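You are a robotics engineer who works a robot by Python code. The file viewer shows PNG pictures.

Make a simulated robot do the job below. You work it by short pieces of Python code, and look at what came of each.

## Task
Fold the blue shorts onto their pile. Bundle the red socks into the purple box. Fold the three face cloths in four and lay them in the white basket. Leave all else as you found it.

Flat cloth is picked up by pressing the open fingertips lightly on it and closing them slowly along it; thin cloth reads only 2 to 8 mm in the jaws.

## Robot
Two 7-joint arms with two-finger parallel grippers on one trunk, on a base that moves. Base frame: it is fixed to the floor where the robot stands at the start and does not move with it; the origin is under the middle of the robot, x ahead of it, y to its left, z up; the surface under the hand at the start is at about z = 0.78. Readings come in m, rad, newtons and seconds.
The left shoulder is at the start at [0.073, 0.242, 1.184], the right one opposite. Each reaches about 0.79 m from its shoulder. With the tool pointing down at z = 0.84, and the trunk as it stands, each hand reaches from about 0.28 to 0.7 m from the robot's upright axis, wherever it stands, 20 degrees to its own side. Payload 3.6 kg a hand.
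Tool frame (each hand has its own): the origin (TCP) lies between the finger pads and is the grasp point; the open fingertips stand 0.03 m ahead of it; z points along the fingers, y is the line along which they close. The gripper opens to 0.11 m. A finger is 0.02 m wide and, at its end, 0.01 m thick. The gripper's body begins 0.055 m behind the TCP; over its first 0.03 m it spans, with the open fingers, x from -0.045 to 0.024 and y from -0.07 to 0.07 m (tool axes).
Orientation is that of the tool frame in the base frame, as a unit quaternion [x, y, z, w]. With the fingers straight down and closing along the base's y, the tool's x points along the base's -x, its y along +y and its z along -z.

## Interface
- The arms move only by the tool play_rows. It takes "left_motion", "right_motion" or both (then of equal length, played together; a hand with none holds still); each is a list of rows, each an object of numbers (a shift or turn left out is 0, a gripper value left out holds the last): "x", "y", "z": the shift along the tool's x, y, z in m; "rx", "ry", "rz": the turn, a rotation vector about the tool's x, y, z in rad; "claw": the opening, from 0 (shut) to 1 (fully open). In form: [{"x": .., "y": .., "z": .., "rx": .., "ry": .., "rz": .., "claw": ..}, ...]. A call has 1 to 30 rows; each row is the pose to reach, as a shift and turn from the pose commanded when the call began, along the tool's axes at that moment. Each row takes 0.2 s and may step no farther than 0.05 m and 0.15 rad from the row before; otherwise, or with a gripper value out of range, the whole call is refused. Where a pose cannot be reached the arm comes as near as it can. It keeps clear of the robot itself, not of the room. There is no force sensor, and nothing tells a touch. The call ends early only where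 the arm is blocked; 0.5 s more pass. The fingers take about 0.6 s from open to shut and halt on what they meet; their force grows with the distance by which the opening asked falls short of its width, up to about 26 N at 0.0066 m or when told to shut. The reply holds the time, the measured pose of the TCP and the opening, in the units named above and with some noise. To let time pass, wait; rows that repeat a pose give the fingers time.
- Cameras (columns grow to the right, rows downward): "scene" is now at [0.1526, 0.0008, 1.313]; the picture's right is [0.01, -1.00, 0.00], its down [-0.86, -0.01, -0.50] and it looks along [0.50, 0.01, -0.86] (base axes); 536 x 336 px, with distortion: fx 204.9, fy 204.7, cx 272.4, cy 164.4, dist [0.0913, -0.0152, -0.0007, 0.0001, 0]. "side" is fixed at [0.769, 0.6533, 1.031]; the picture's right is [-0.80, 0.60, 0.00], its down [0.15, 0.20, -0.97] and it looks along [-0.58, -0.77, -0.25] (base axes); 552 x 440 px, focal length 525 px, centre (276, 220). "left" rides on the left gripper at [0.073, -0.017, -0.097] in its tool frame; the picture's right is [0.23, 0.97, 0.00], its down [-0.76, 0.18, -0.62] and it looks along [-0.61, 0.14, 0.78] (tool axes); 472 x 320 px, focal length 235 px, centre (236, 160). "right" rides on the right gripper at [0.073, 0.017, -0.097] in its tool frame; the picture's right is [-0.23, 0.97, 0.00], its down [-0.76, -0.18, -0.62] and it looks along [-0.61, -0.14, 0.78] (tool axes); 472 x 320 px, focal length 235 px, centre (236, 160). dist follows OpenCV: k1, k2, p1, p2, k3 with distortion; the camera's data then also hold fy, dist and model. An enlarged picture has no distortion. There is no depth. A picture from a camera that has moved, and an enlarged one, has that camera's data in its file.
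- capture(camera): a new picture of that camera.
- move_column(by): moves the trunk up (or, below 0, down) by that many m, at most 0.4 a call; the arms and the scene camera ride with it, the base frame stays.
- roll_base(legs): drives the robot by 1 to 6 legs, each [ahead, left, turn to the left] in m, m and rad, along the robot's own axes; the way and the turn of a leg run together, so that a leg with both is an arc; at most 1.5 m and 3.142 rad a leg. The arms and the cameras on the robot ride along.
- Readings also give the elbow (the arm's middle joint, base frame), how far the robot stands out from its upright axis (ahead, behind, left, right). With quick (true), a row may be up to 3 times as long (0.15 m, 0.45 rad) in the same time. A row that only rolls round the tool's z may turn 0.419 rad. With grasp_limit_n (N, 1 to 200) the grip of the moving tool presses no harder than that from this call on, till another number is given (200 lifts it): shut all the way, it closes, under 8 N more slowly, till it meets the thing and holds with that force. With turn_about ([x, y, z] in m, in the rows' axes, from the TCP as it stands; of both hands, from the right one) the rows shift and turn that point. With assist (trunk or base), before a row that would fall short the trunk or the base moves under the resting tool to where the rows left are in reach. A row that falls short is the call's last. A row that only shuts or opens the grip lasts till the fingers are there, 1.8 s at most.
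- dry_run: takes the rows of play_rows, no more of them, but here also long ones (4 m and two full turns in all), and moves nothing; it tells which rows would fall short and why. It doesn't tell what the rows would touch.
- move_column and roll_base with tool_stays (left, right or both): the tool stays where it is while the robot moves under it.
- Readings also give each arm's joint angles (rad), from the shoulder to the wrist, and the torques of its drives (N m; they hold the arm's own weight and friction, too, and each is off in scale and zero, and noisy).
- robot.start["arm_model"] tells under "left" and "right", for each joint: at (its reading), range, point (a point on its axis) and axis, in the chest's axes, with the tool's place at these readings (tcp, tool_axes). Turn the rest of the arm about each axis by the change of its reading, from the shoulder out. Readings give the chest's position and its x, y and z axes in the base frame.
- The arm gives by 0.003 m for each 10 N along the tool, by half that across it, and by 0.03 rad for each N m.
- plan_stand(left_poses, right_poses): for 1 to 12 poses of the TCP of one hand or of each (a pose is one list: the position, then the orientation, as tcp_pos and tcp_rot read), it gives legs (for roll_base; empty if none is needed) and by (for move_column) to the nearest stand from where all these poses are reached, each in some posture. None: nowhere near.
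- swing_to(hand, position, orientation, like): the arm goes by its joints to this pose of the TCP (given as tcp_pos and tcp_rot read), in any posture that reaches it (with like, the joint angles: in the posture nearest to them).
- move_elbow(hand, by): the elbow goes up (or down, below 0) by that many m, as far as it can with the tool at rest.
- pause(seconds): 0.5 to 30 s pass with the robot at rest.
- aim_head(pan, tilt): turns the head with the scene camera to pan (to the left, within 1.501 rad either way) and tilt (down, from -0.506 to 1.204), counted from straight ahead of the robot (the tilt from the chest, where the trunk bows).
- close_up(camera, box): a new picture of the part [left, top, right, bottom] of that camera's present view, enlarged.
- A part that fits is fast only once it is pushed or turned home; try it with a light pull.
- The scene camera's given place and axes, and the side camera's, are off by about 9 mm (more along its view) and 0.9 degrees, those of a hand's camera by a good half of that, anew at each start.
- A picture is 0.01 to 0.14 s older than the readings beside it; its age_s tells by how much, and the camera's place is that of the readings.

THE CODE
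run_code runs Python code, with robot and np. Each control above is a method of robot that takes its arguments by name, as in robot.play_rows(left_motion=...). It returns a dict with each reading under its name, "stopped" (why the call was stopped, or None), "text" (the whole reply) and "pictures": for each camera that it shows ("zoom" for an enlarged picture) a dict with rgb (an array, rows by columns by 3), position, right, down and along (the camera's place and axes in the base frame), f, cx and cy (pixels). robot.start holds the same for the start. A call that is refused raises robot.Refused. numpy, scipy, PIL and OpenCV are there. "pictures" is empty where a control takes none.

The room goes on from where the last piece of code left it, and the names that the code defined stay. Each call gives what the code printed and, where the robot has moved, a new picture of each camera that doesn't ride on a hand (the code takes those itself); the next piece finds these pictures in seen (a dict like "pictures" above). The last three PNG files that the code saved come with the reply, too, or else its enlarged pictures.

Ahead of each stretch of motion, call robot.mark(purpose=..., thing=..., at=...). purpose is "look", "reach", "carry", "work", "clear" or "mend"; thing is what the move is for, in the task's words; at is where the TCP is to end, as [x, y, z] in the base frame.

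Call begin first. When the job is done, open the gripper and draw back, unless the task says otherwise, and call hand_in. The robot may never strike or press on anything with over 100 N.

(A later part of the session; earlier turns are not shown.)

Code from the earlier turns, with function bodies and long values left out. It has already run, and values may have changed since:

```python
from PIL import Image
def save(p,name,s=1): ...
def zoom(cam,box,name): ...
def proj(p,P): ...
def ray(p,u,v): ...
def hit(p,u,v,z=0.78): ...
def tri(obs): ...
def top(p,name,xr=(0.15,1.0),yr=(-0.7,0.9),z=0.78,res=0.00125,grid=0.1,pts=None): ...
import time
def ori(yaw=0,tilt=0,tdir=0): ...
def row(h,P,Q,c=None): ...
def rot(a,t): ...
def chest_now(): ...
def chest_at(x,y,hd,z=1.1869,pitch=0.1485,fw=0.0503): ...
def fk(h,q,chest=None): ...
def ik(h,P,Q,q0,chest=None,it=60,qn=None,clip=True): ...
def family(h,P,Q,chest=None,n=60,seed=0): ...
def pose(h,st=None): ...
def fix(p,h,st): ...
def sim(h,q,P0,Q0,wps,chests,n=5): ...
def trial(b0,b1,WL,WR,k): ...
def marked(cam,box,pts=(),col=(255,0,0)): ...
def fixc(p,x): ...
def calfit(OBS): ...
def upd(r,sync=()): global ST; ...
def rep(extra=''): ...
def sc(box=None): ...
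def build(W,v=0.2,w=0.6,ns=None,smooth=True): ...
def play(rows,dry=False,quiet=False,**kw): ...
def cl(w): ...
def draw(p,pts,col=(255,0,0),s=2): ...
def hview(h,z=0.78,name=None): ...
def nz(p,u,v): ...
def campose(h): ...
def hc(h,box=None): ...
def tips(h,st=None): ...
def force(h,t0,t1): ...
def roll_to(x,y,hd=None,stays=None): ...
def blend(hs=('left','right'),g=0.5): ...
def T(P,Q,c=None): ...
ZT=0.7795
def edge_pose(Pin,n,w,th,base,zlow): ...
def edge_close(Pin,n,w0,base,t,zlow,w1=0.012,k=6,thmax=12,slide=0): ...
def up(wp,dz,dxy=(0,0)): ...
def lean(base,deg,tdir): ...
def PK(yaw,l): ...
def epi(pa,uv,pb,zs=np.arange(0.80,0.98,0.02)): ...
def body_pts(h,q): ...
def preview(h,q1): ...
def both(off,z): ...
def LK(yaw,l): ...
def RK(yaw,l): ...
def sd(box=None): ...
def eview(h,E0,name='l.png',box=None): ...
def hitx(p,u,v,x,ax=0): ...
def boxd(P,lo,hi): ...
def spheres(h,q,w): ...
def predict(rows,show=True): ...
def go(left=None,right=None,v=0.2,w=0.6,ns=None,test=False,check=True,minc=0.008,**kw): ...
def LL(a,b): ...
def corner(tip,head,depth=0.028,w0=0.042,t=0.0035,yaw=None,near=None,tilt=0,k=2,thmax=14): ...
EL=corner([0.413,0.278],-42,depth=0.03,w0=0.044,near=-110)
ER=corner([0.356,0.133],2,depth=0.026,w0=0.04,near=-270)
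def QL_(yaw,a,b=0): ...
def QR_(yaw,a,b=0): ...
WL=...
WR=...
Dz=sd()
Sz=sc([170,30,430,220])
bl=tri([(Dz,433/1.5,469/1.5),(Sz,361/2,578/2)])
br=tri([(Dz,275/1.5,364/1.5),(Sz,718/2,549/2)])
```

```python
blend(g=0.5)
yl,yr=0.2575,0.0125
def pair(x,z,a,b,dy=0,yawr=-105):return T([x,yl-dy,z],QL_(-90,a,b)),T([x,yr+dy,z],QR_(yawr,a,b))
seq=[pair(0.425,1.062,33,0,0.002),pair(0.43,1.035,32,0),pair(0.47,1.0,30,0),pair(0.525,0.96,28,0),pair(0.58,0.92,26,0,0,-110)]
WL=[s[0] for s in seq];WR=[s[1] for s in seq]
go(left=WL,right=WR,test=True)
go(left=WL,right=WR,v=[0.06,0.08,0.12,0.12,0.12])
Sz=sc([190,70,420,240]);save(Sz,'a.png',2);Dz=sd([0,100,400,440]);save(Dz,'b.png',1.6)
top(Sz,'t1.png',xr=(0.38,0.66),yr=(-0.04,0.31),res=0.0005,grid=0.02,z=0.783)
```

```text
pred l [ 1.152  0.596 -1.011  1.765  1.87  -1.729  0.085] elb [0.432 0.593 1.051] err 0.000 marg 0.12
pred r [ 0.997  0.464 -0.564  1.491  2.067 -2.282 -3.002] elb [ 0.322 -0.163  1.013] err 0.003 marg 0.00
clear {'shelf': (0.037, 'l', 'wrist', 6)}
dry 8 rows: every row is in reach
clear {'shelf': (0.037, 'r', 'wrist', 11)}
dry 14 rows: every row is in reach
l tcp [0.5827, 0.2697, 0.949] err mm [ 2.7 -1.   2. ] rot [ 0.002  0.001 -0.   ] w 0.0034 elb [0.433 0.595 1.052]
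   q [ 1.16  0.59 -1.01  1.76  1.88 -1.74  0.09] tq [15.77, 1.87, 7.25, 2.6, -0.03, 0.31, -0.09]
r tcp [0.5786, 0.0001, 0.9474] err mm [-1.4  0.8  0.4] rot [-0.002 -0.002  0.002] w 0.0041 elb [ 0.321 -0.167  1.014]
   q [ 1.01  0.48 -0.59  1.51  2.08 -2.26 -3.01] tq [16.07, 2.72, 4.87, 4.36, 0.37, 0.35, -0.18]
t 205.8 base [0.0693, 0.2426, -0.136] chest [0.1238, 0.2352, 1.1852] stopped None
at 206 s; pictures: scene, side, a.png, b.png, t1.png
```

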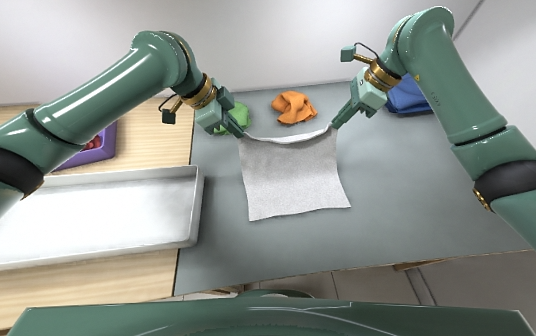

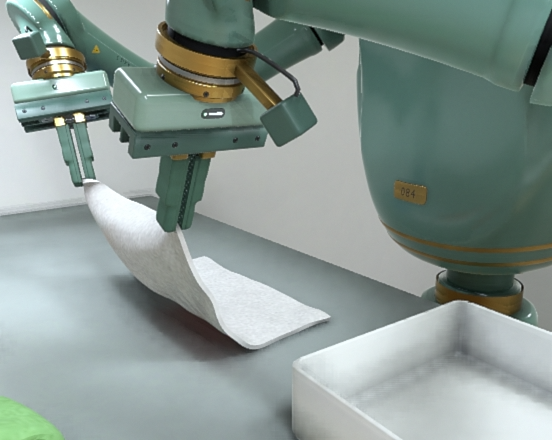

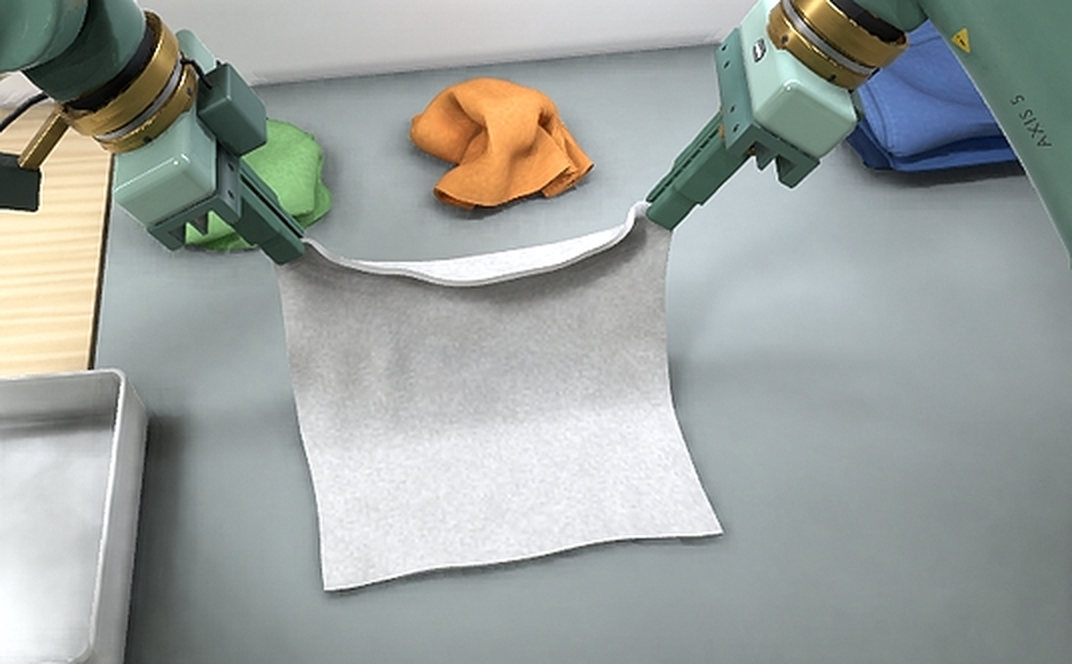

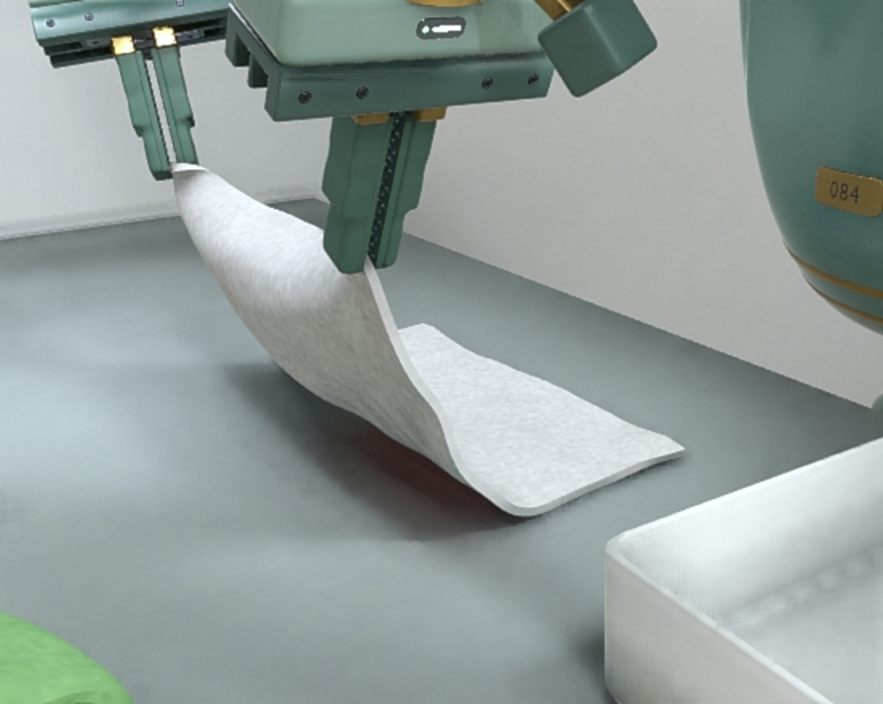

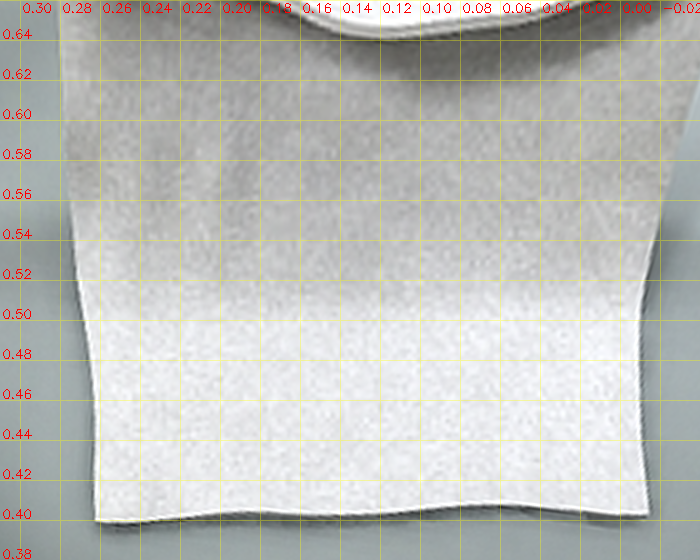

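```python
blend(g=0.5)
yl,yr=0.26,0.008
seq=[pair(0.55,0.905,26,4,0.002,-110),pair(0.50,0.878,26,10,0.001,-110),pair(0.452,0.84,26,18,0,-108),pair(0.425,0.812,26,24,0,-105),pair(0.416,0.798,26,26,0,-105)]
WL=[s[0] for s in seq];WR=[s[1] for s in seq]
go(left=WL,right=WR,test=True)
go(left=WL,right=WR,v=[0.12,0.14,0.13,0.1,0.06])
Sz=sc([200,130,400,260]);save(Sz,'a.png',2);Dz=sd([40,200,400,440]);save(Dz,'b.png',1.6)
Image.fromarray(np.vstack([draw(hc('left'),[]),draw(hc('right'),[])])).save('c.png')
```

```text
pred l [ 0.528  0.727 -1.248  2.363  0.61  -1.484  0.314] elb [0.301 0.643 0.952] err 0.000 marg 0.14
pred r [-0.074  0.589 -0.152  2.251  1.291 -1.536 -3.002] elb [ 0.056 -0.161  0.915] err 0.249 marg 0.00
clear {'basketN': (0.002, 'l', 'cam', 7), 'basketR': (0.002, 'l', 'cam', 7), 'table': (0.046, 'l', 'body', 7)}
dry 8 rows: right hand would fall short: row 5, 6, 7, 8 (row 5: joint 6, 7 at its end (1 is at the shoulder); short by 0.028 m and 0.07 rad; another posture of the arm reaches the last pose; with assist the robot looks for a place from which the rows are in reach)
clear {'basketN': (0.002, 'l', 'cam', 12), 'basketR': (0.002, 'l', 'cam', 12), 'table': (0.046, 'l', 'body', 12)}
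Traceback (most recent call last):
  File "code91", line 7, in <module>
    go(left=WL,right=WR,v=[0.12,0.14,0.13,0.1,0.06])
    ~~^^^^^^^^^^^^^^^^^^^^^^^^^^^^^^^^^^^^^^^^^^^^^^
  File "code78", line 46, in go
    if min(x[0] for x in wc.values())<minc:raise RuntimeError('too close')
                                           ^^^^^^^^^^^^^^^^^^^^^^^^^^^^^^^
RuntimeError: too close
at 206 s; pictures: scene, side
```

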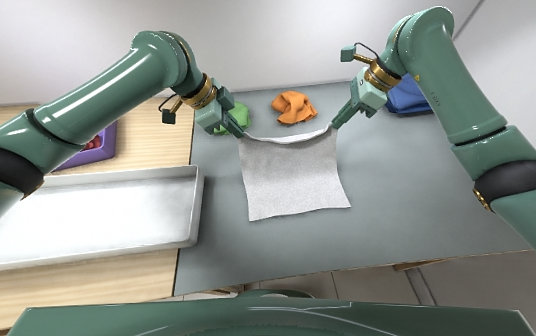

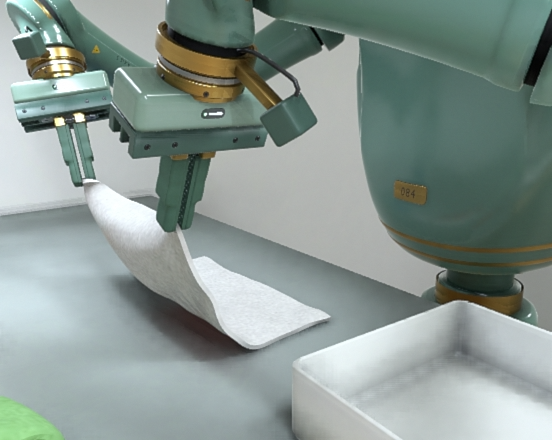

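```python
for a,b,yw in[(26,0,-110),(10,0,-110),(10,15,-110),(0,15,-110),(0,25,-110),(10,25,-120),(26,10,-120),(-10,20,-110)]:
    P,Q,_=T([0.416,0.008,0.798],QR_(yw,a,b));print(a,b,yw,ik('right',P,Q,[1.1,0.7,-1.2,2,1.7,-1.9,-2.7],clip=False)[0])
```

```text
26 0 -110 [ 0.719  0.993 -0.994  2.026  1.749 -1.424 -3.27 ]
10 0 -110 [ 0.878  0.895 -1.159  2.101  1.631 -1.722 -2.883]
10 15 -110 [ 0.726  0.984 -1.127  2.274  1.225 -1.528 -2.887]
0 15 -110 [ 0.846  0.886 -1.275  2.286  1.232 -1.811 -2.62 ]
0 25 -110 [ 0.737  0.926 -1.284  2.364  0.923 -1.727 -2.603]
10 25 -120 [ 0.607  1.032 -1.122  2.35   0.909 -1.392 -2.698]
26 10 -120 [ 0.618  1.062 -0.963  2.135  1.52  -1.228 -3.154]
-10 20 -110 [ 0.913  0.787 -1.435  2.303  1.183 -2.084 -2.327]
at 206 s; pictures: none, as the robot has not moved
```

```python
def pair(x,z,al,ar,b,dy=0,yawr=-105,yawl=-90):return T([x,yl-dy,z],QL_(yawl,al,b)),T([x,yr+dy,z],QR_(yawr,ar,b))
seq=[pair(0.55,0.905,22,17,4,0.002,-110),pair(0.50,0.878,18,10,10,0.001,-108),pair(0.452,0.84,14,4,17,0,-105,-95),pair(0.425,0.812,10,0,22,0,-102,-100),pair(0.416,0.798,10,0,24,0,-100,-100)]
WL=[s[0] for s in seq];WR=[s[1] for s in seq]
go(left=WL,right=WR,test=True)
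go(left=WL,right=WR,v=[0.12,0.14,0.13,0.1,0.06])
Sz=sc([200,130,400,260]);save(Sz,'a.png',2);Dz=sd([40,200,400,440]);save(Dz,'b.png',1.6)
Image.fromarray(np.vstack([draw(hc('left'),[]),draw(hc('right'),[])])).save('c.png')
```

```text
pred l [ 0.851  0.542 -1.522  2.307  0.969 -2.025  0.641] elb [0.375 0.582 0.968] err 0.000 marg 0.20
pred r [ 0.348  0.769 -0.822  2.357  0.948 -1.903 -3.002] elb [ 0.149 -0.215  0.952] err 0.001 marg 0.00
clear {'basketN': (0.042, 'l', 'cam', 8), 'basketR': (0.042, 'l', 'cam', 8)}
dry 9 rows: every row is in reach
clear {'basketN': (0.042, 'l', 'cam', 12), 'basketR': (0.042, 'l', 'cam', 12)}
dry 13 rows: every row is in reach
l tcp [0.4036, 0.2649, 0.826] err mm [-0.4 -0.3  1. ] rot [-0.004 -0.     0.003] w 0.0034 elb [0.375 0.583 0.965]
   q [ 0.85  0.54 -1.51  2.31  0.97 -2.03  0.65] tq [10.28, 0.41, 5.56, 4.13, -0.52, -0.39, -0.11]
r tcp [0.4035, 0.0073, 0.8252] err mm [-0.3 -0.7 -0.2] rot [-0.003 -0.    -0.004] w 0.0041 elb [ 0.156 -0.224  0.96 ]
   q [ 0.39  0.8  -0.87  2.36  0.96 -1.89 -2.96] tq [7.65, 4.51, 3.84, 4.56, -0.56, -0.22, -0.18]
t 209.9 base [0.0693, 0.2426, -0.136] chest [0.1238, 0.2353, 1.1852] stopped None
at 210 s; pictures: scene, side, a.png, b.png, c.png
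```

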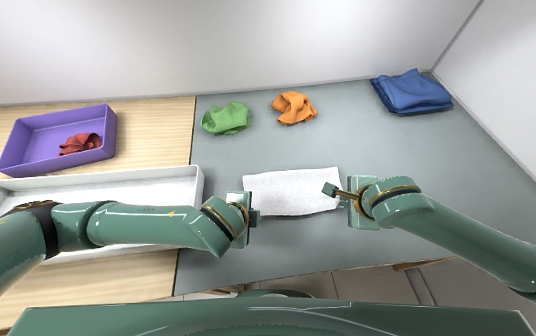

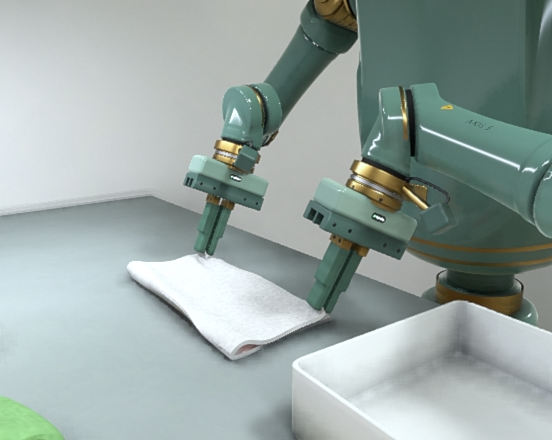

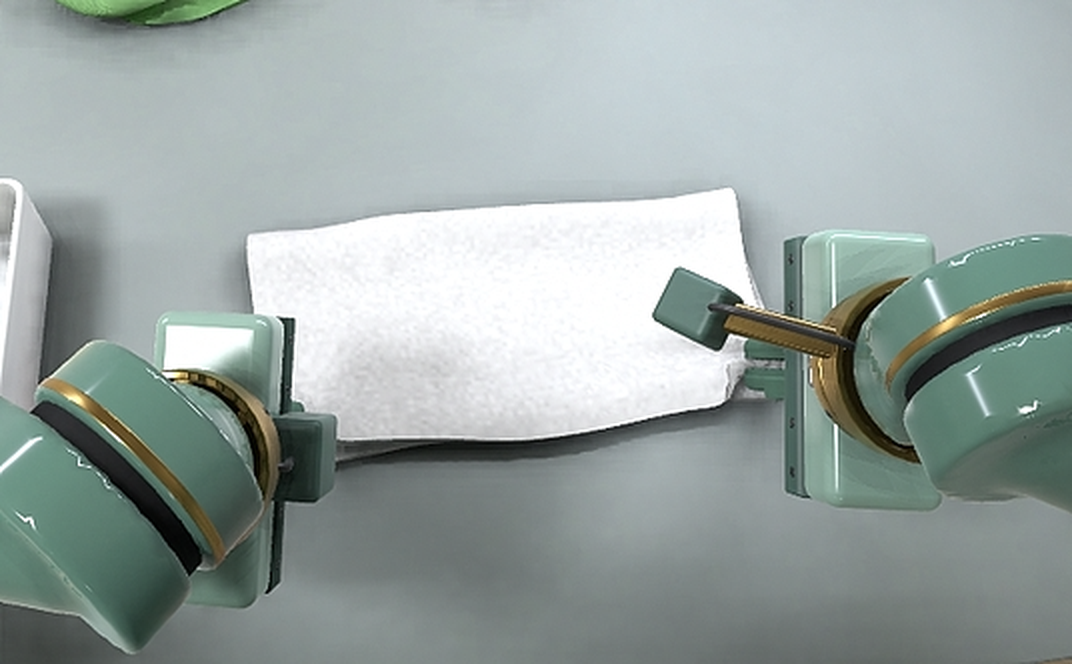

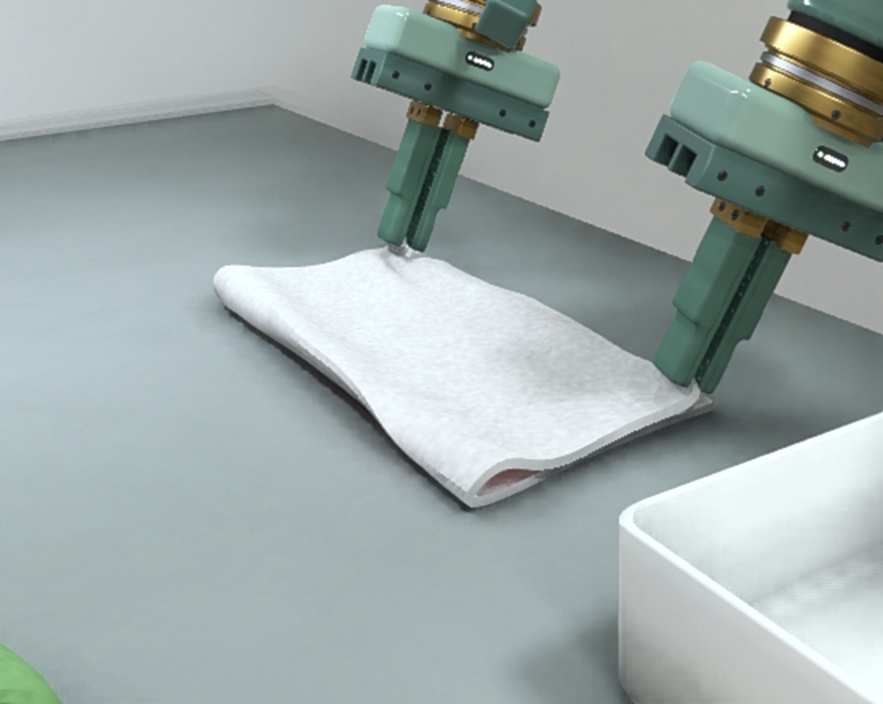

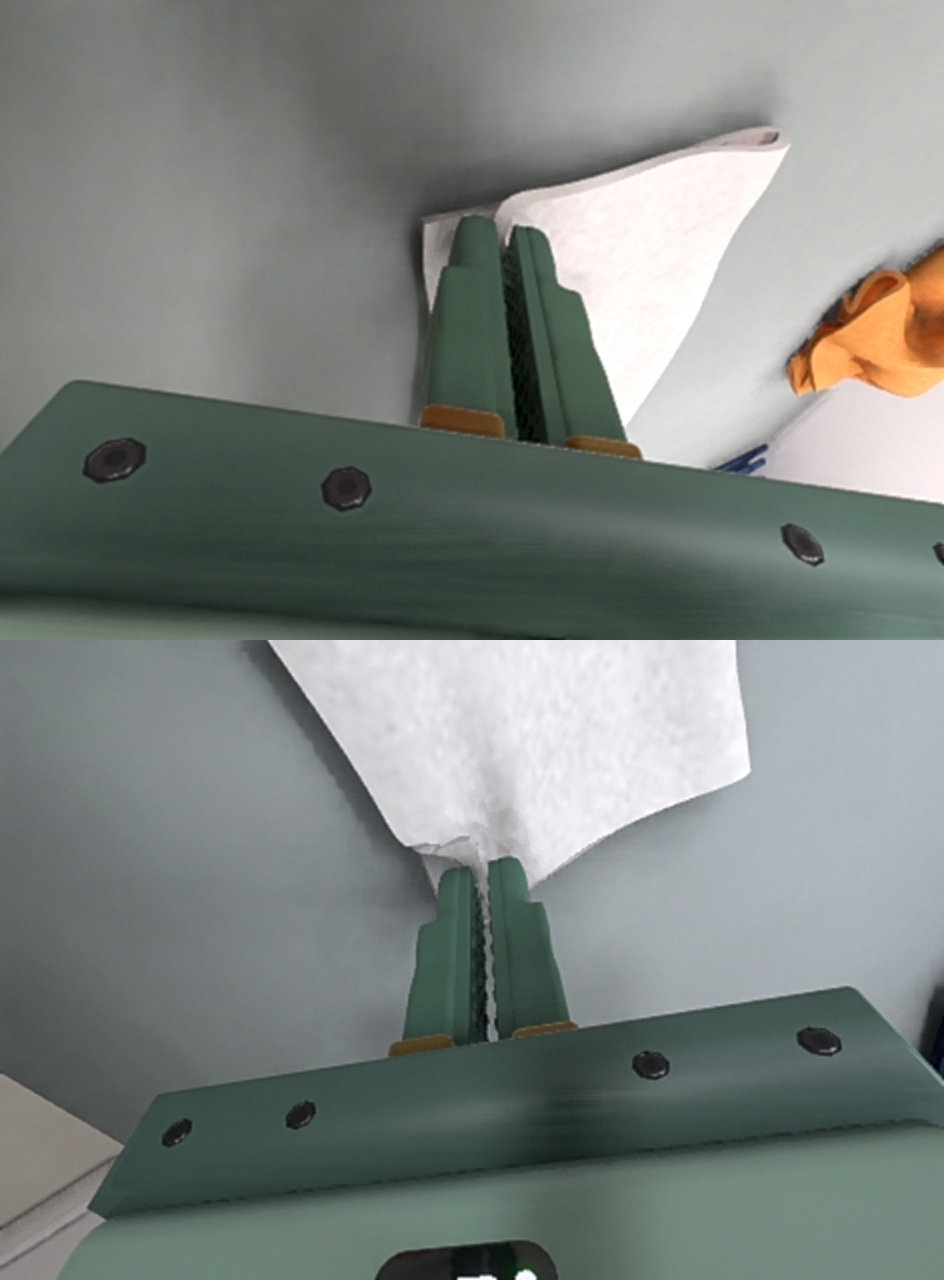

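```python
robot.mark(purpose='clear',thing='face cloths',at=[0.47,0.47,0.95])
def op(wp,w):return (wp[0],wp[1],cl(w))
a=pair(0.412,0.801,10,0,24,-0.002,-100,-100);b=pair(0.398,0.806,10,0,22,-0.012,-102,-100);c=pair(0.40,0.85,8,0,14,-0.02,-112,-95)
WL=[op(a[0],0.018),op(b[0],0.022),op(c[0],0.03),([0.45,0.40,0.93],ori(-60),cl(0.045)),([0.47,0.48,0.95],ori(-35),cl(0.05))]
WR=[op(a[1],0.018),op(b[1],0.022),op(c[1],0.03),([0.445,0.12,0.89],ori(-150),cl(0.04)),([0.467,0.255,0.86],ori(-180),cl(0.044))]
go(left=WL,right=WR,v=[0.03,0.06,0.15,0.22,0.2],w=0.72)
R1=hc('right');Dz=sd([40,200,400,440]);save(Dz,'b.png',1.6)
top(R1,'t1.png',xr=(0.36,0.58),yr=(0.05,0.33),res=0.0004,grid=0.02,z=0.787);save(R1,'r.png',2)
```

```text
clear {'basketN': (0.045, 'l', 'cam', 0), 'basketR': (0.045, 'l', 'cam', 0)}
dry 14 rows: every row is in reach
l tcp [0.4705, 0.4795, 0.9479] err mm [ 0.5 -0.5 -2.1] rot [-0.006 -0.     0.003] w 0.0498 elb [0.333 0.738 1.123]
   q [ 1.15  1.21 -1.1   2.31  2.06 -2.02  1.25] tq [10.95, 4.06, 7.19, 1.16, -0.1, -0.05, -0.18]
r tcp [0.4669, 0.2547, 0.8636] err mm [-0.1 -0.3  3.6] rot [0.002 0.006 0.002] w 0.0442 elb [ 0.369 -0.012  1.003]
   q [ 1.09  0.   -1.3   1.6   1.75 -2.27 -1.02] tq [13.72, -2.74, 5.49, 4.35, -0.05, -0.05, -0.26]
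t 213.5 base [0.0693, 0.2426, -0.136] chest [0.1241, 0.2362, 1.185] stopped None
at 213 s; pictures: scene, side, b.png, t1.png, r.png
```

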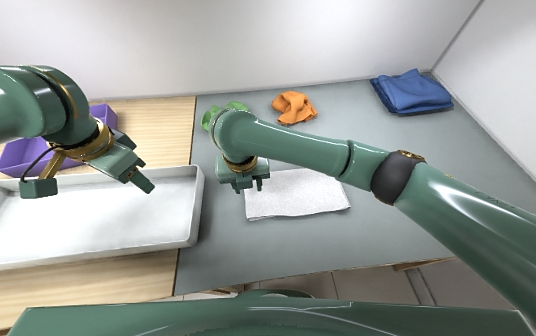

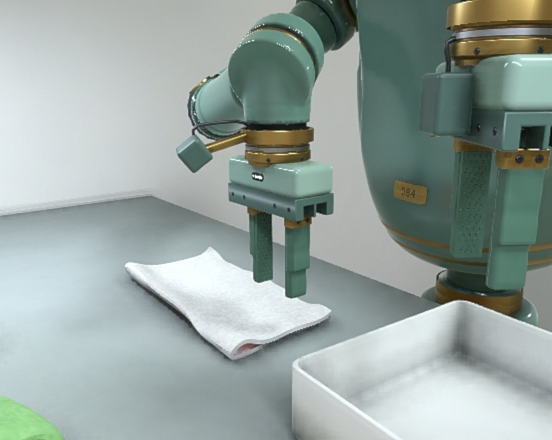

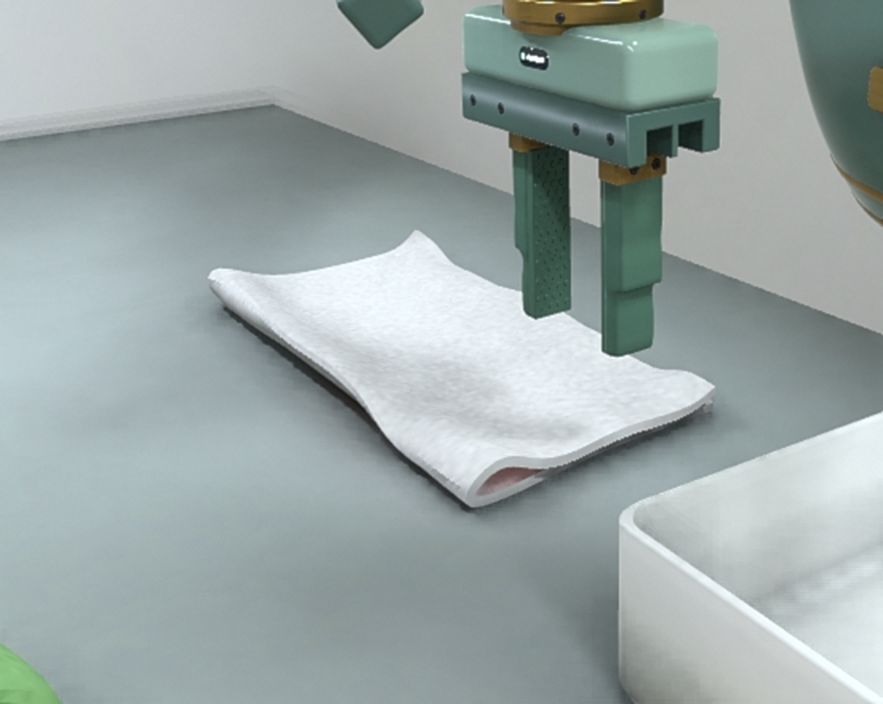

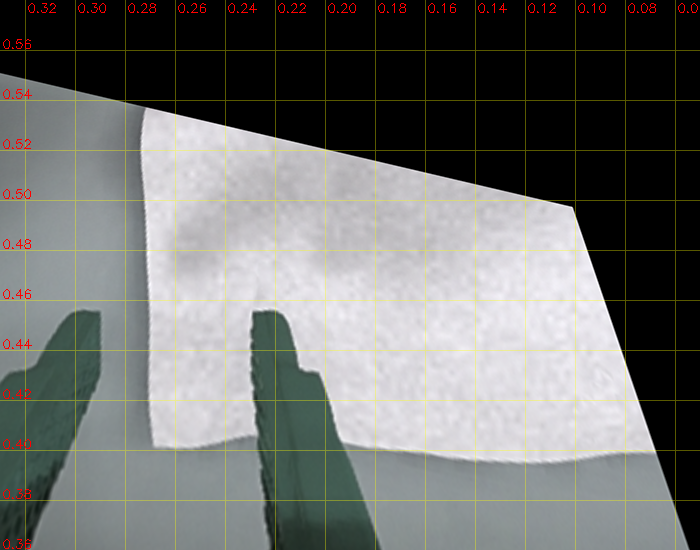

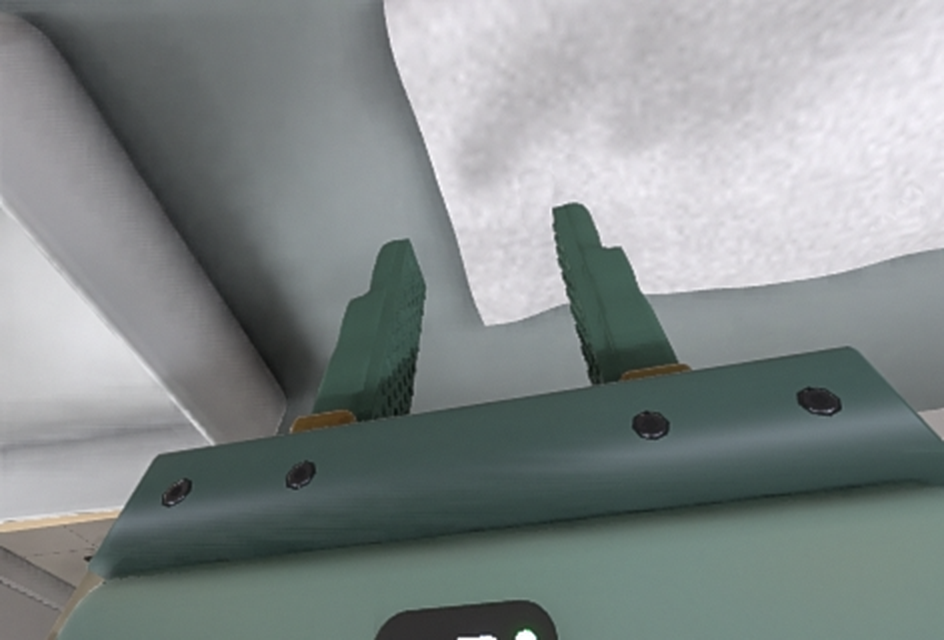

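```python
blend(g=0.5)
B=ori(-180);n=np.array([0,1.])
E=edge_close([0.461,0.240],n,0.043,B,0.0062,ZT-0.001,w1=0.014,k=2,thmax=16)
robot.mark(purpose='reach',thing='face cloths',at=E[0][0].tolist())
go(right=[up(E[0],0.012),E[0]]+E[1:]+[(None,None,0.0)],v=[0.1,0.04,0.2,0.2,0.2],minc=0.005)
save(hc('right',[130,10,350,190]),'r.png',1.5)
robot.mark(purpose='work',thing='face cloths',at=[0.461,0.005,0.825])
x=0.461
W=[T([x,0.232,0.815],lean(B,10,-90)),T([x,0.19,0.858],lean(B,0,90)),T([x,0.13,0.875],lean(B,14,90)),T([x,0.07,0.85],lean(B,28,90)),T([x,0.035,0.818],lean(B,38,90)),T([x,0.026,0.805],lean(B,40,90))]
go(right=W,v=[0.1,0.14,0.14,0.14,0.12,0.06])
Sz=sc([260,140,400,240]);save(Sz,'a.png',2);Dz=sd([40,200,330,400]);save(Dz,'b.png',1.6);save(hc('right'),'c.png',2)
```

```text
clear {'basketR': (0.046, 'r', 'body', 3), 'hands': (0.03, 5)}
dry 7 rows: every row is in reach
l tcp [0.4701, 0.4812, 0.9476] err mm [-0.1  1.5 -1.3] rot [-0.003 -0.    -0.   ] w 0.0498 elb [0.333 0.738 1.123]
   q [ 1.15  1.21 -1.1   2.31  2.06 -2.02  1.25] tq [11.06, 4.78, 6.88, 1.5, -0.13, -0.03, -0.14]
r tcp [0.4615, 0.26, 0.8139] err mm [0.5 5.  3. ] rot [ 0.005 -0.002  0.   ] w 0.0086 elb [0.366 0.039 1.004]
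   q [ 1.08 -0.16 -1.46  1.34  1.74 -2.39 -0.94] tq [11.49, 0.31, 2.82, 1.03, -0.31, -0.94, -0.12]
t 219.8 base [0.0693, 0.2426, -0.136] chest [0.1236, 0.2366, 1.1849] stopped None 
clear {'table': (0.044, 'r', 'body', 15), 'hands': (0.049, 0)}
dry 16 rows: every row is in reach
l tcp [0.4695, 0.4802, 0.9481] err mm [-0.7  0.5 -0.8] rot [-0.001 -0.001 -0.   ] w 0.0498 elb [0.332 0.739 1.121]
   q [ 1.15  1.21 -1.1   2.31  2.06 -2.02  1.25] tq [11.07, 4.3, 7.16, 1.36, -0.08, -0.06, -0.12]
r tcp [0.461, 0.0081, 0.8272] err mm [ 0.   1.4 -0.8] rot [-0.002 -0.001 -0.004] w 0.0029 elb [ 0.183 -0.193  0.938]
   q [ 0.43  0.63 -0.42  1.79  1.92 -1.82 -2.18] tq [10.49, 4.28, 4.62, 4.58, 0.69, 0.38, -0.29]
t 223.5 base [0.0693, 0.2426, -0.136] chest [0.1239, 0.2357, 1.1853] stopped None
at 223 s; pictures: scene, side, a.png, b.png, c.png
```

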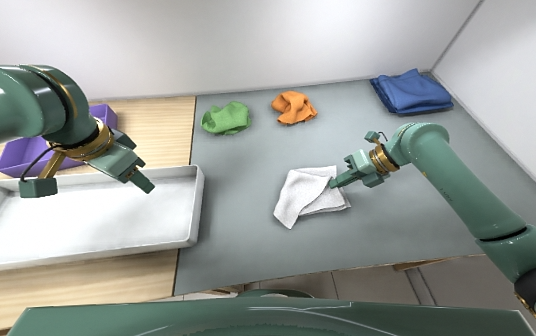

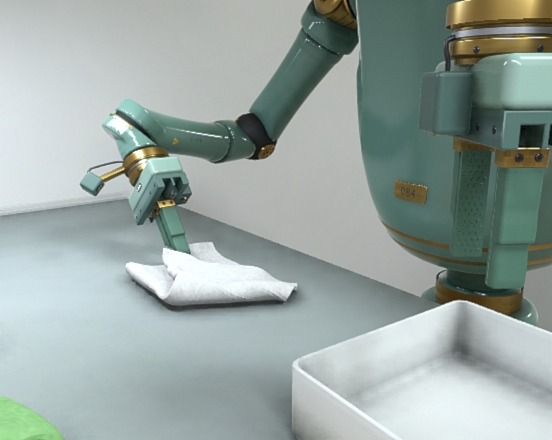

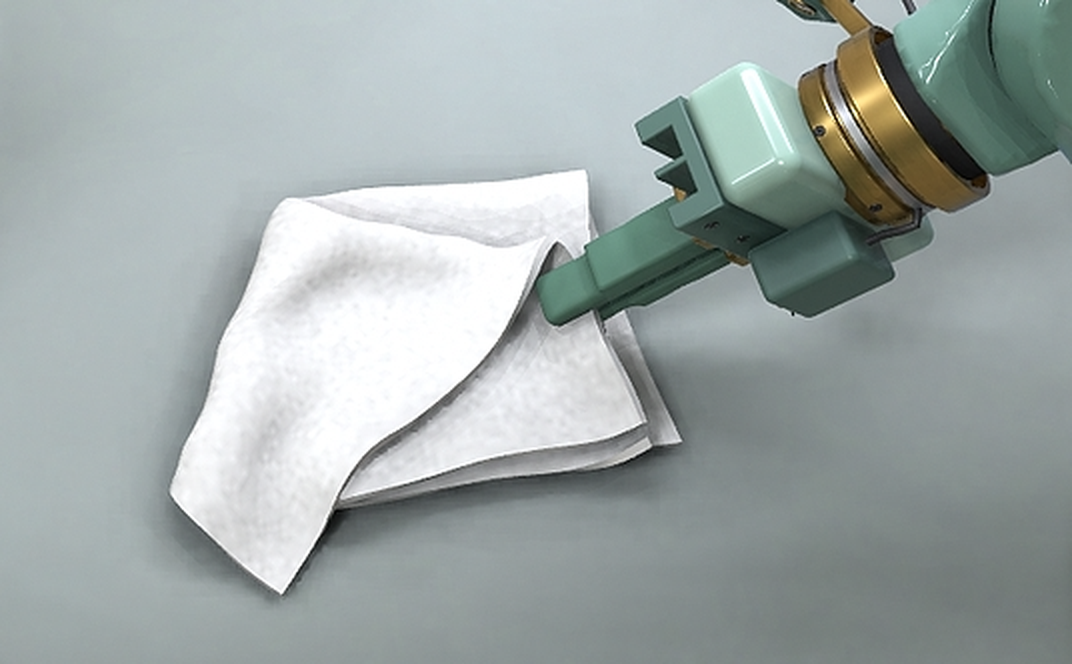

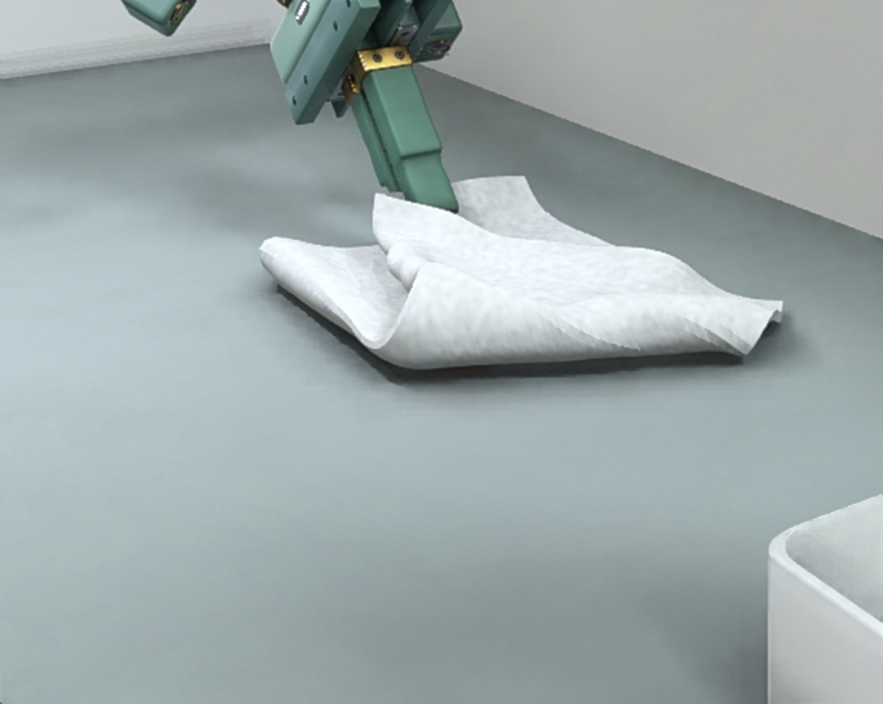

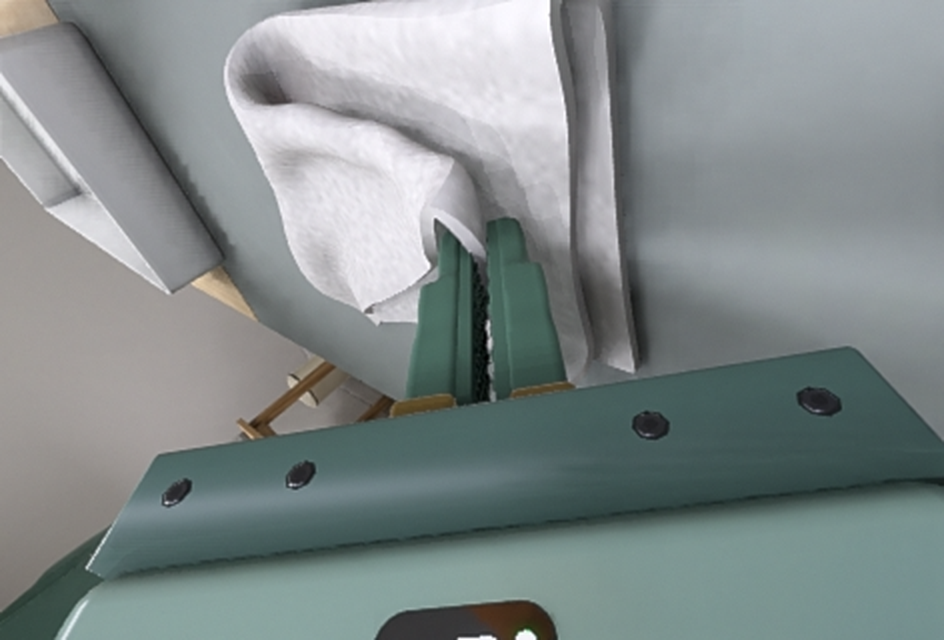

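View /workdir/runs/start0/r.png

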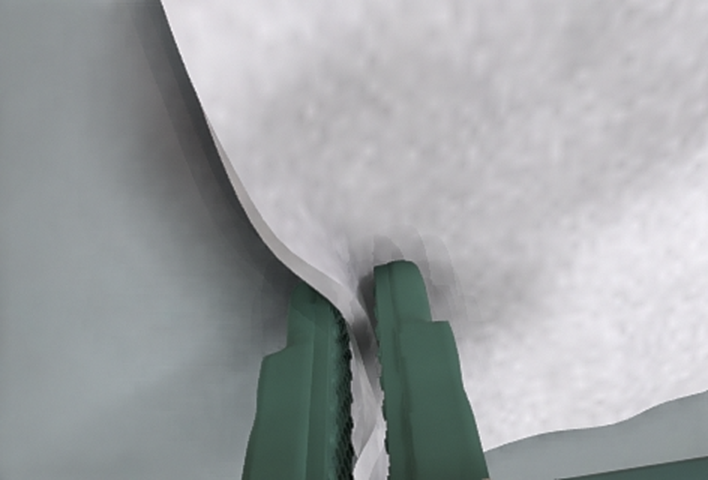

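```python
top(Sz,'t1.png',xr=(0.34,0.60),yr=(-0.04,0.24),res=0.0004,grid=0.02,z=0.79)
print(tri([(Sz,282/2,595/2),(Dz,782/1.6,303/1.6)]),tri([(Sz,549/2,238/2),(Dz,376/1.6,195/1.6)]),tri([(Sz,645/2,424/2),(Dz,526/1.6,178/1.6)]))
```

```text
(array([0.362, 0.159, 0.784]), [0.00030694992448892746, 0.0003069499244889448]) (array([0.484, 0.027, 0.821]), [0.0005178169491807502, 0.0005178169491807555]) (array([0.401, 0.011, 0.811]), [0.001473992881078499, 0.0014739928810785315])
at 223 s; pictures: t1.png
```

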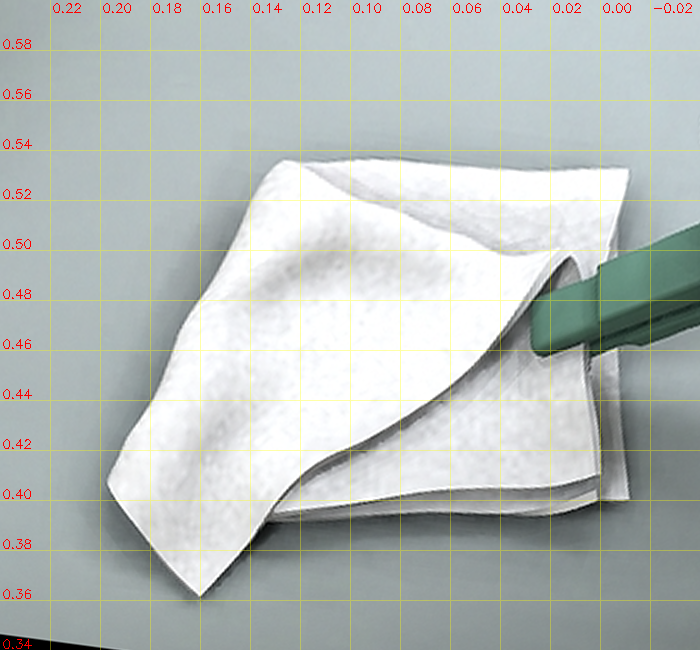

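```python
blend(('right',),0.5)
robot.mark(purpose='mend',thing='face cloths',at=[0.375,0.16,0.811])
Q=lean(B,40,90)
EC=corner([0.362,0.159],6,depth=0.03,w0=0.044,near=-270)
W=[T([x,0.022,0.808],Q,cl(0.018)),T([x,-0.012,0.812],Q,cl(0.02)),T([x-0.01,-0.012,0.85],lean(B,30,90),cl(0.03)),([0.39,0.10,0.885],lean(ori(-235),10,60),cl(0.044)),up(EC[0],0.028)]
go(right=W,v=[0.03,0.08,0.15,0.22,0.2],w=0.72)
R1=eview('right',EC[0],'r.png',[130,10,350,170]);Dz=sd([40,200,330,400]);save(Dz,'b.png',1.6)
```

```text
clear {'table': (0.047, 'r', 'body', 0)}
dry 17 rows: every row is in reach
l tcp [0.4696, 0.4803, 0.948] err mm [-0.6  0.5 -1. ] rot [-0.001 -0.001 -0.   ] w 0.0498 elb [0.332 0.739 1.121]
   q [ 1.15  1.21 -1.1   2.31  2.06 -2.02  1.24] tq [10.98, 5.13, 7.09, 1.3, -0.21, -0.02, -0.15]
r tcp [0.3694, 0.1571, 0.8388] err mm [ 1.5 -2.5  0.4] rot [ 0.001  0.001 -0.004] w 0.0440 elb [ 0.302 -0.118  0.963]
   q [ 0.88  0.37 -1.35  2.17  1.64 -2.35  0.64] tq [11.22, -1.57, 4.44, 4.17, 0.06, -0.23, -0.17]
t 228.0 base [0.0693, 0.2426, -0.136] chest [0.1239, 0.2359, 1.1855] stopped None
at 228 s; pictures: scene, side, r.png, b.png
```

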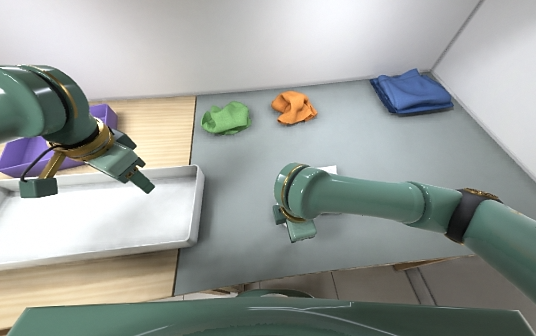

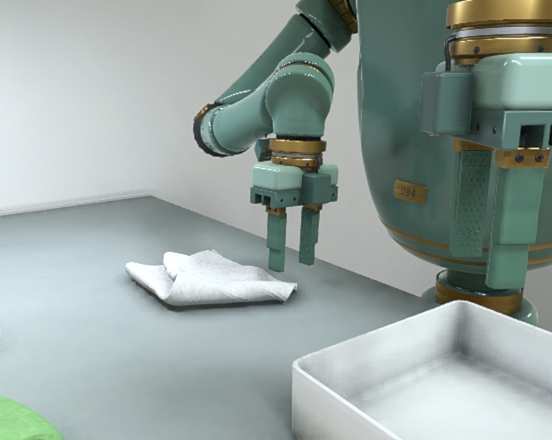

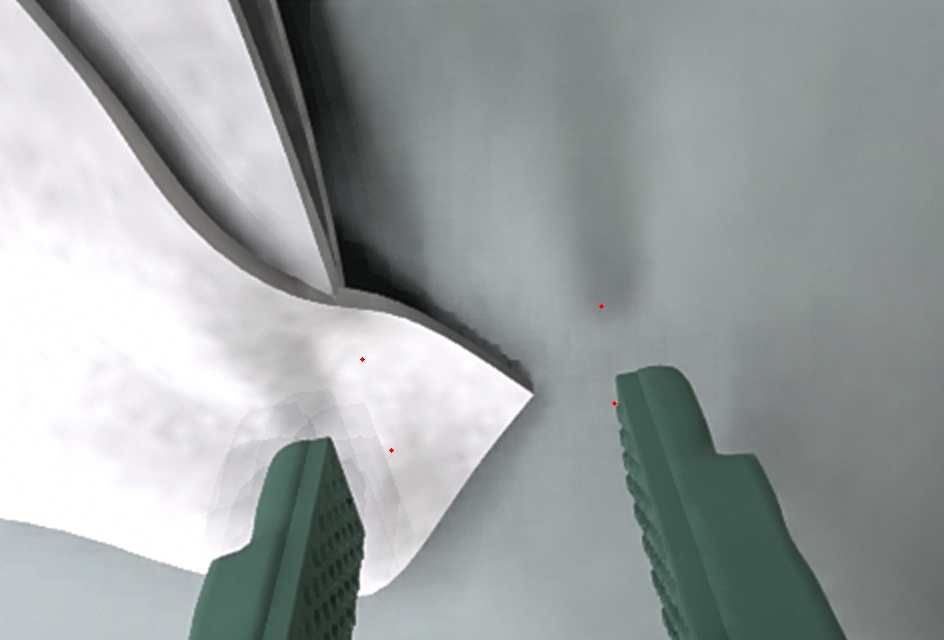

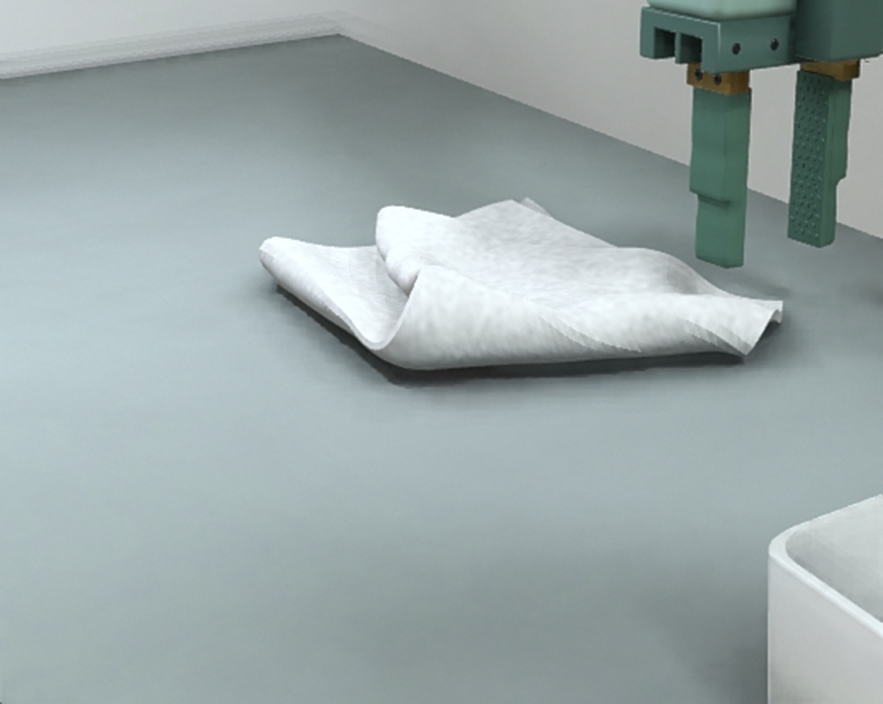

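```python
blend(('right',),0.5)
EC=corner([0.362,0.159],6,depth=0.029,w0=0.044,near=-270,t=0.0045)
go(right=[up(EC[0],0.01),EC[0]]+EC[1:]+[(None,None,0.0)],v=[0.1,0.04,0.2,0.2,0.2],check=False)
save(hc('right',[130,10,350,190]),'r.png',1.5)
def CK(head,l):return lean(ori(head-270),l,head)
W=[T([0.39,0.152,0.82],CK(10,15)),T([0.402,0.095,0.842],CK(25,20)),T([0.414,0.04,0.83],CK(38,26)),T([0.419,0.013,0.811],CK(45,30))]
go(right=W,v=[0.1,0.13,0.12,0.08])
Sz=sc([260,140,400,240]);save(Sz,'a.png',2);Dz=sd([40,200,330,400]);save(Dz,'b.png',1.6);top(Sz,'t1.png',xr=(0.34,0.60),yr=(-0.04,0.24),res=0.0004,grid=0.02,z=0.79)
```

```text
l tcp [0.4701, 0.4796, 0.95] err mm [-0.1 -0.1  1. ] rot [-0.001 -0.001 -0.   ] w 0.0498 elb [0.332 0.739 1.121]
   q [ 1.15  1.21 -1.1   2.31  2.06 -2.02  1.25] tq [10.63, 4.79, 7.3, 1.41, -0.13, -0.14, -0.11]
r tcp [0.3769, 0.161, 0.8113] err mm [-0.9  0.3  0.8] rot [0.001 0.    0.004] w 0.0041 elb [ 0.271 -0.122  0.938]
   q [ 0.74  0.39 -1.36  2.18  1.25 -2.24  0.48] tq [9.81, -0.88, 4.3, 3.07, -0.86, -0.11, -0.16]
t 234.2 base [0.0693, 0.2426, -0.136] chest [0.1237, 0.2349, 1.1845] stopped None 
clear {}
dry 12 rows: every row is in reach
l tcp [0.47, 0.4793, 0.9482] err mm [-0.2 -0.5 -0.7] rot [-0.001 -0.001 -0.   ] w 0.0498 elb [0.332 0.739 1.121]
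   q [ 1.15  1.21 -1.1   2.31  2.06 -2.02  1.25] tq [10.99, 4.12, 7.58, 1.05, -0.12, -0.05, -0.01]
r tcp [0.4081, 0.0029, 0.837] err mm [-0.3  0.5  0. ] rot [-0.002 -0.002  0.003] w 0.0025 elb [ 0.152 -0.285  1.045]
   q [ 0.6   1.11 -1.04  2.31  1.1  -1.14 -1.05] tq [8.01, 5.25, 4.7, 4.26, -0.12, 0.12, -0.23]
t 237.1 base [0.0693, 0.2426, -0.136] chest [0.1242, 0.2359, 1.1855] stopped None
at 237 s; pictures: scene, side, a.png, b.png, t1.png
```

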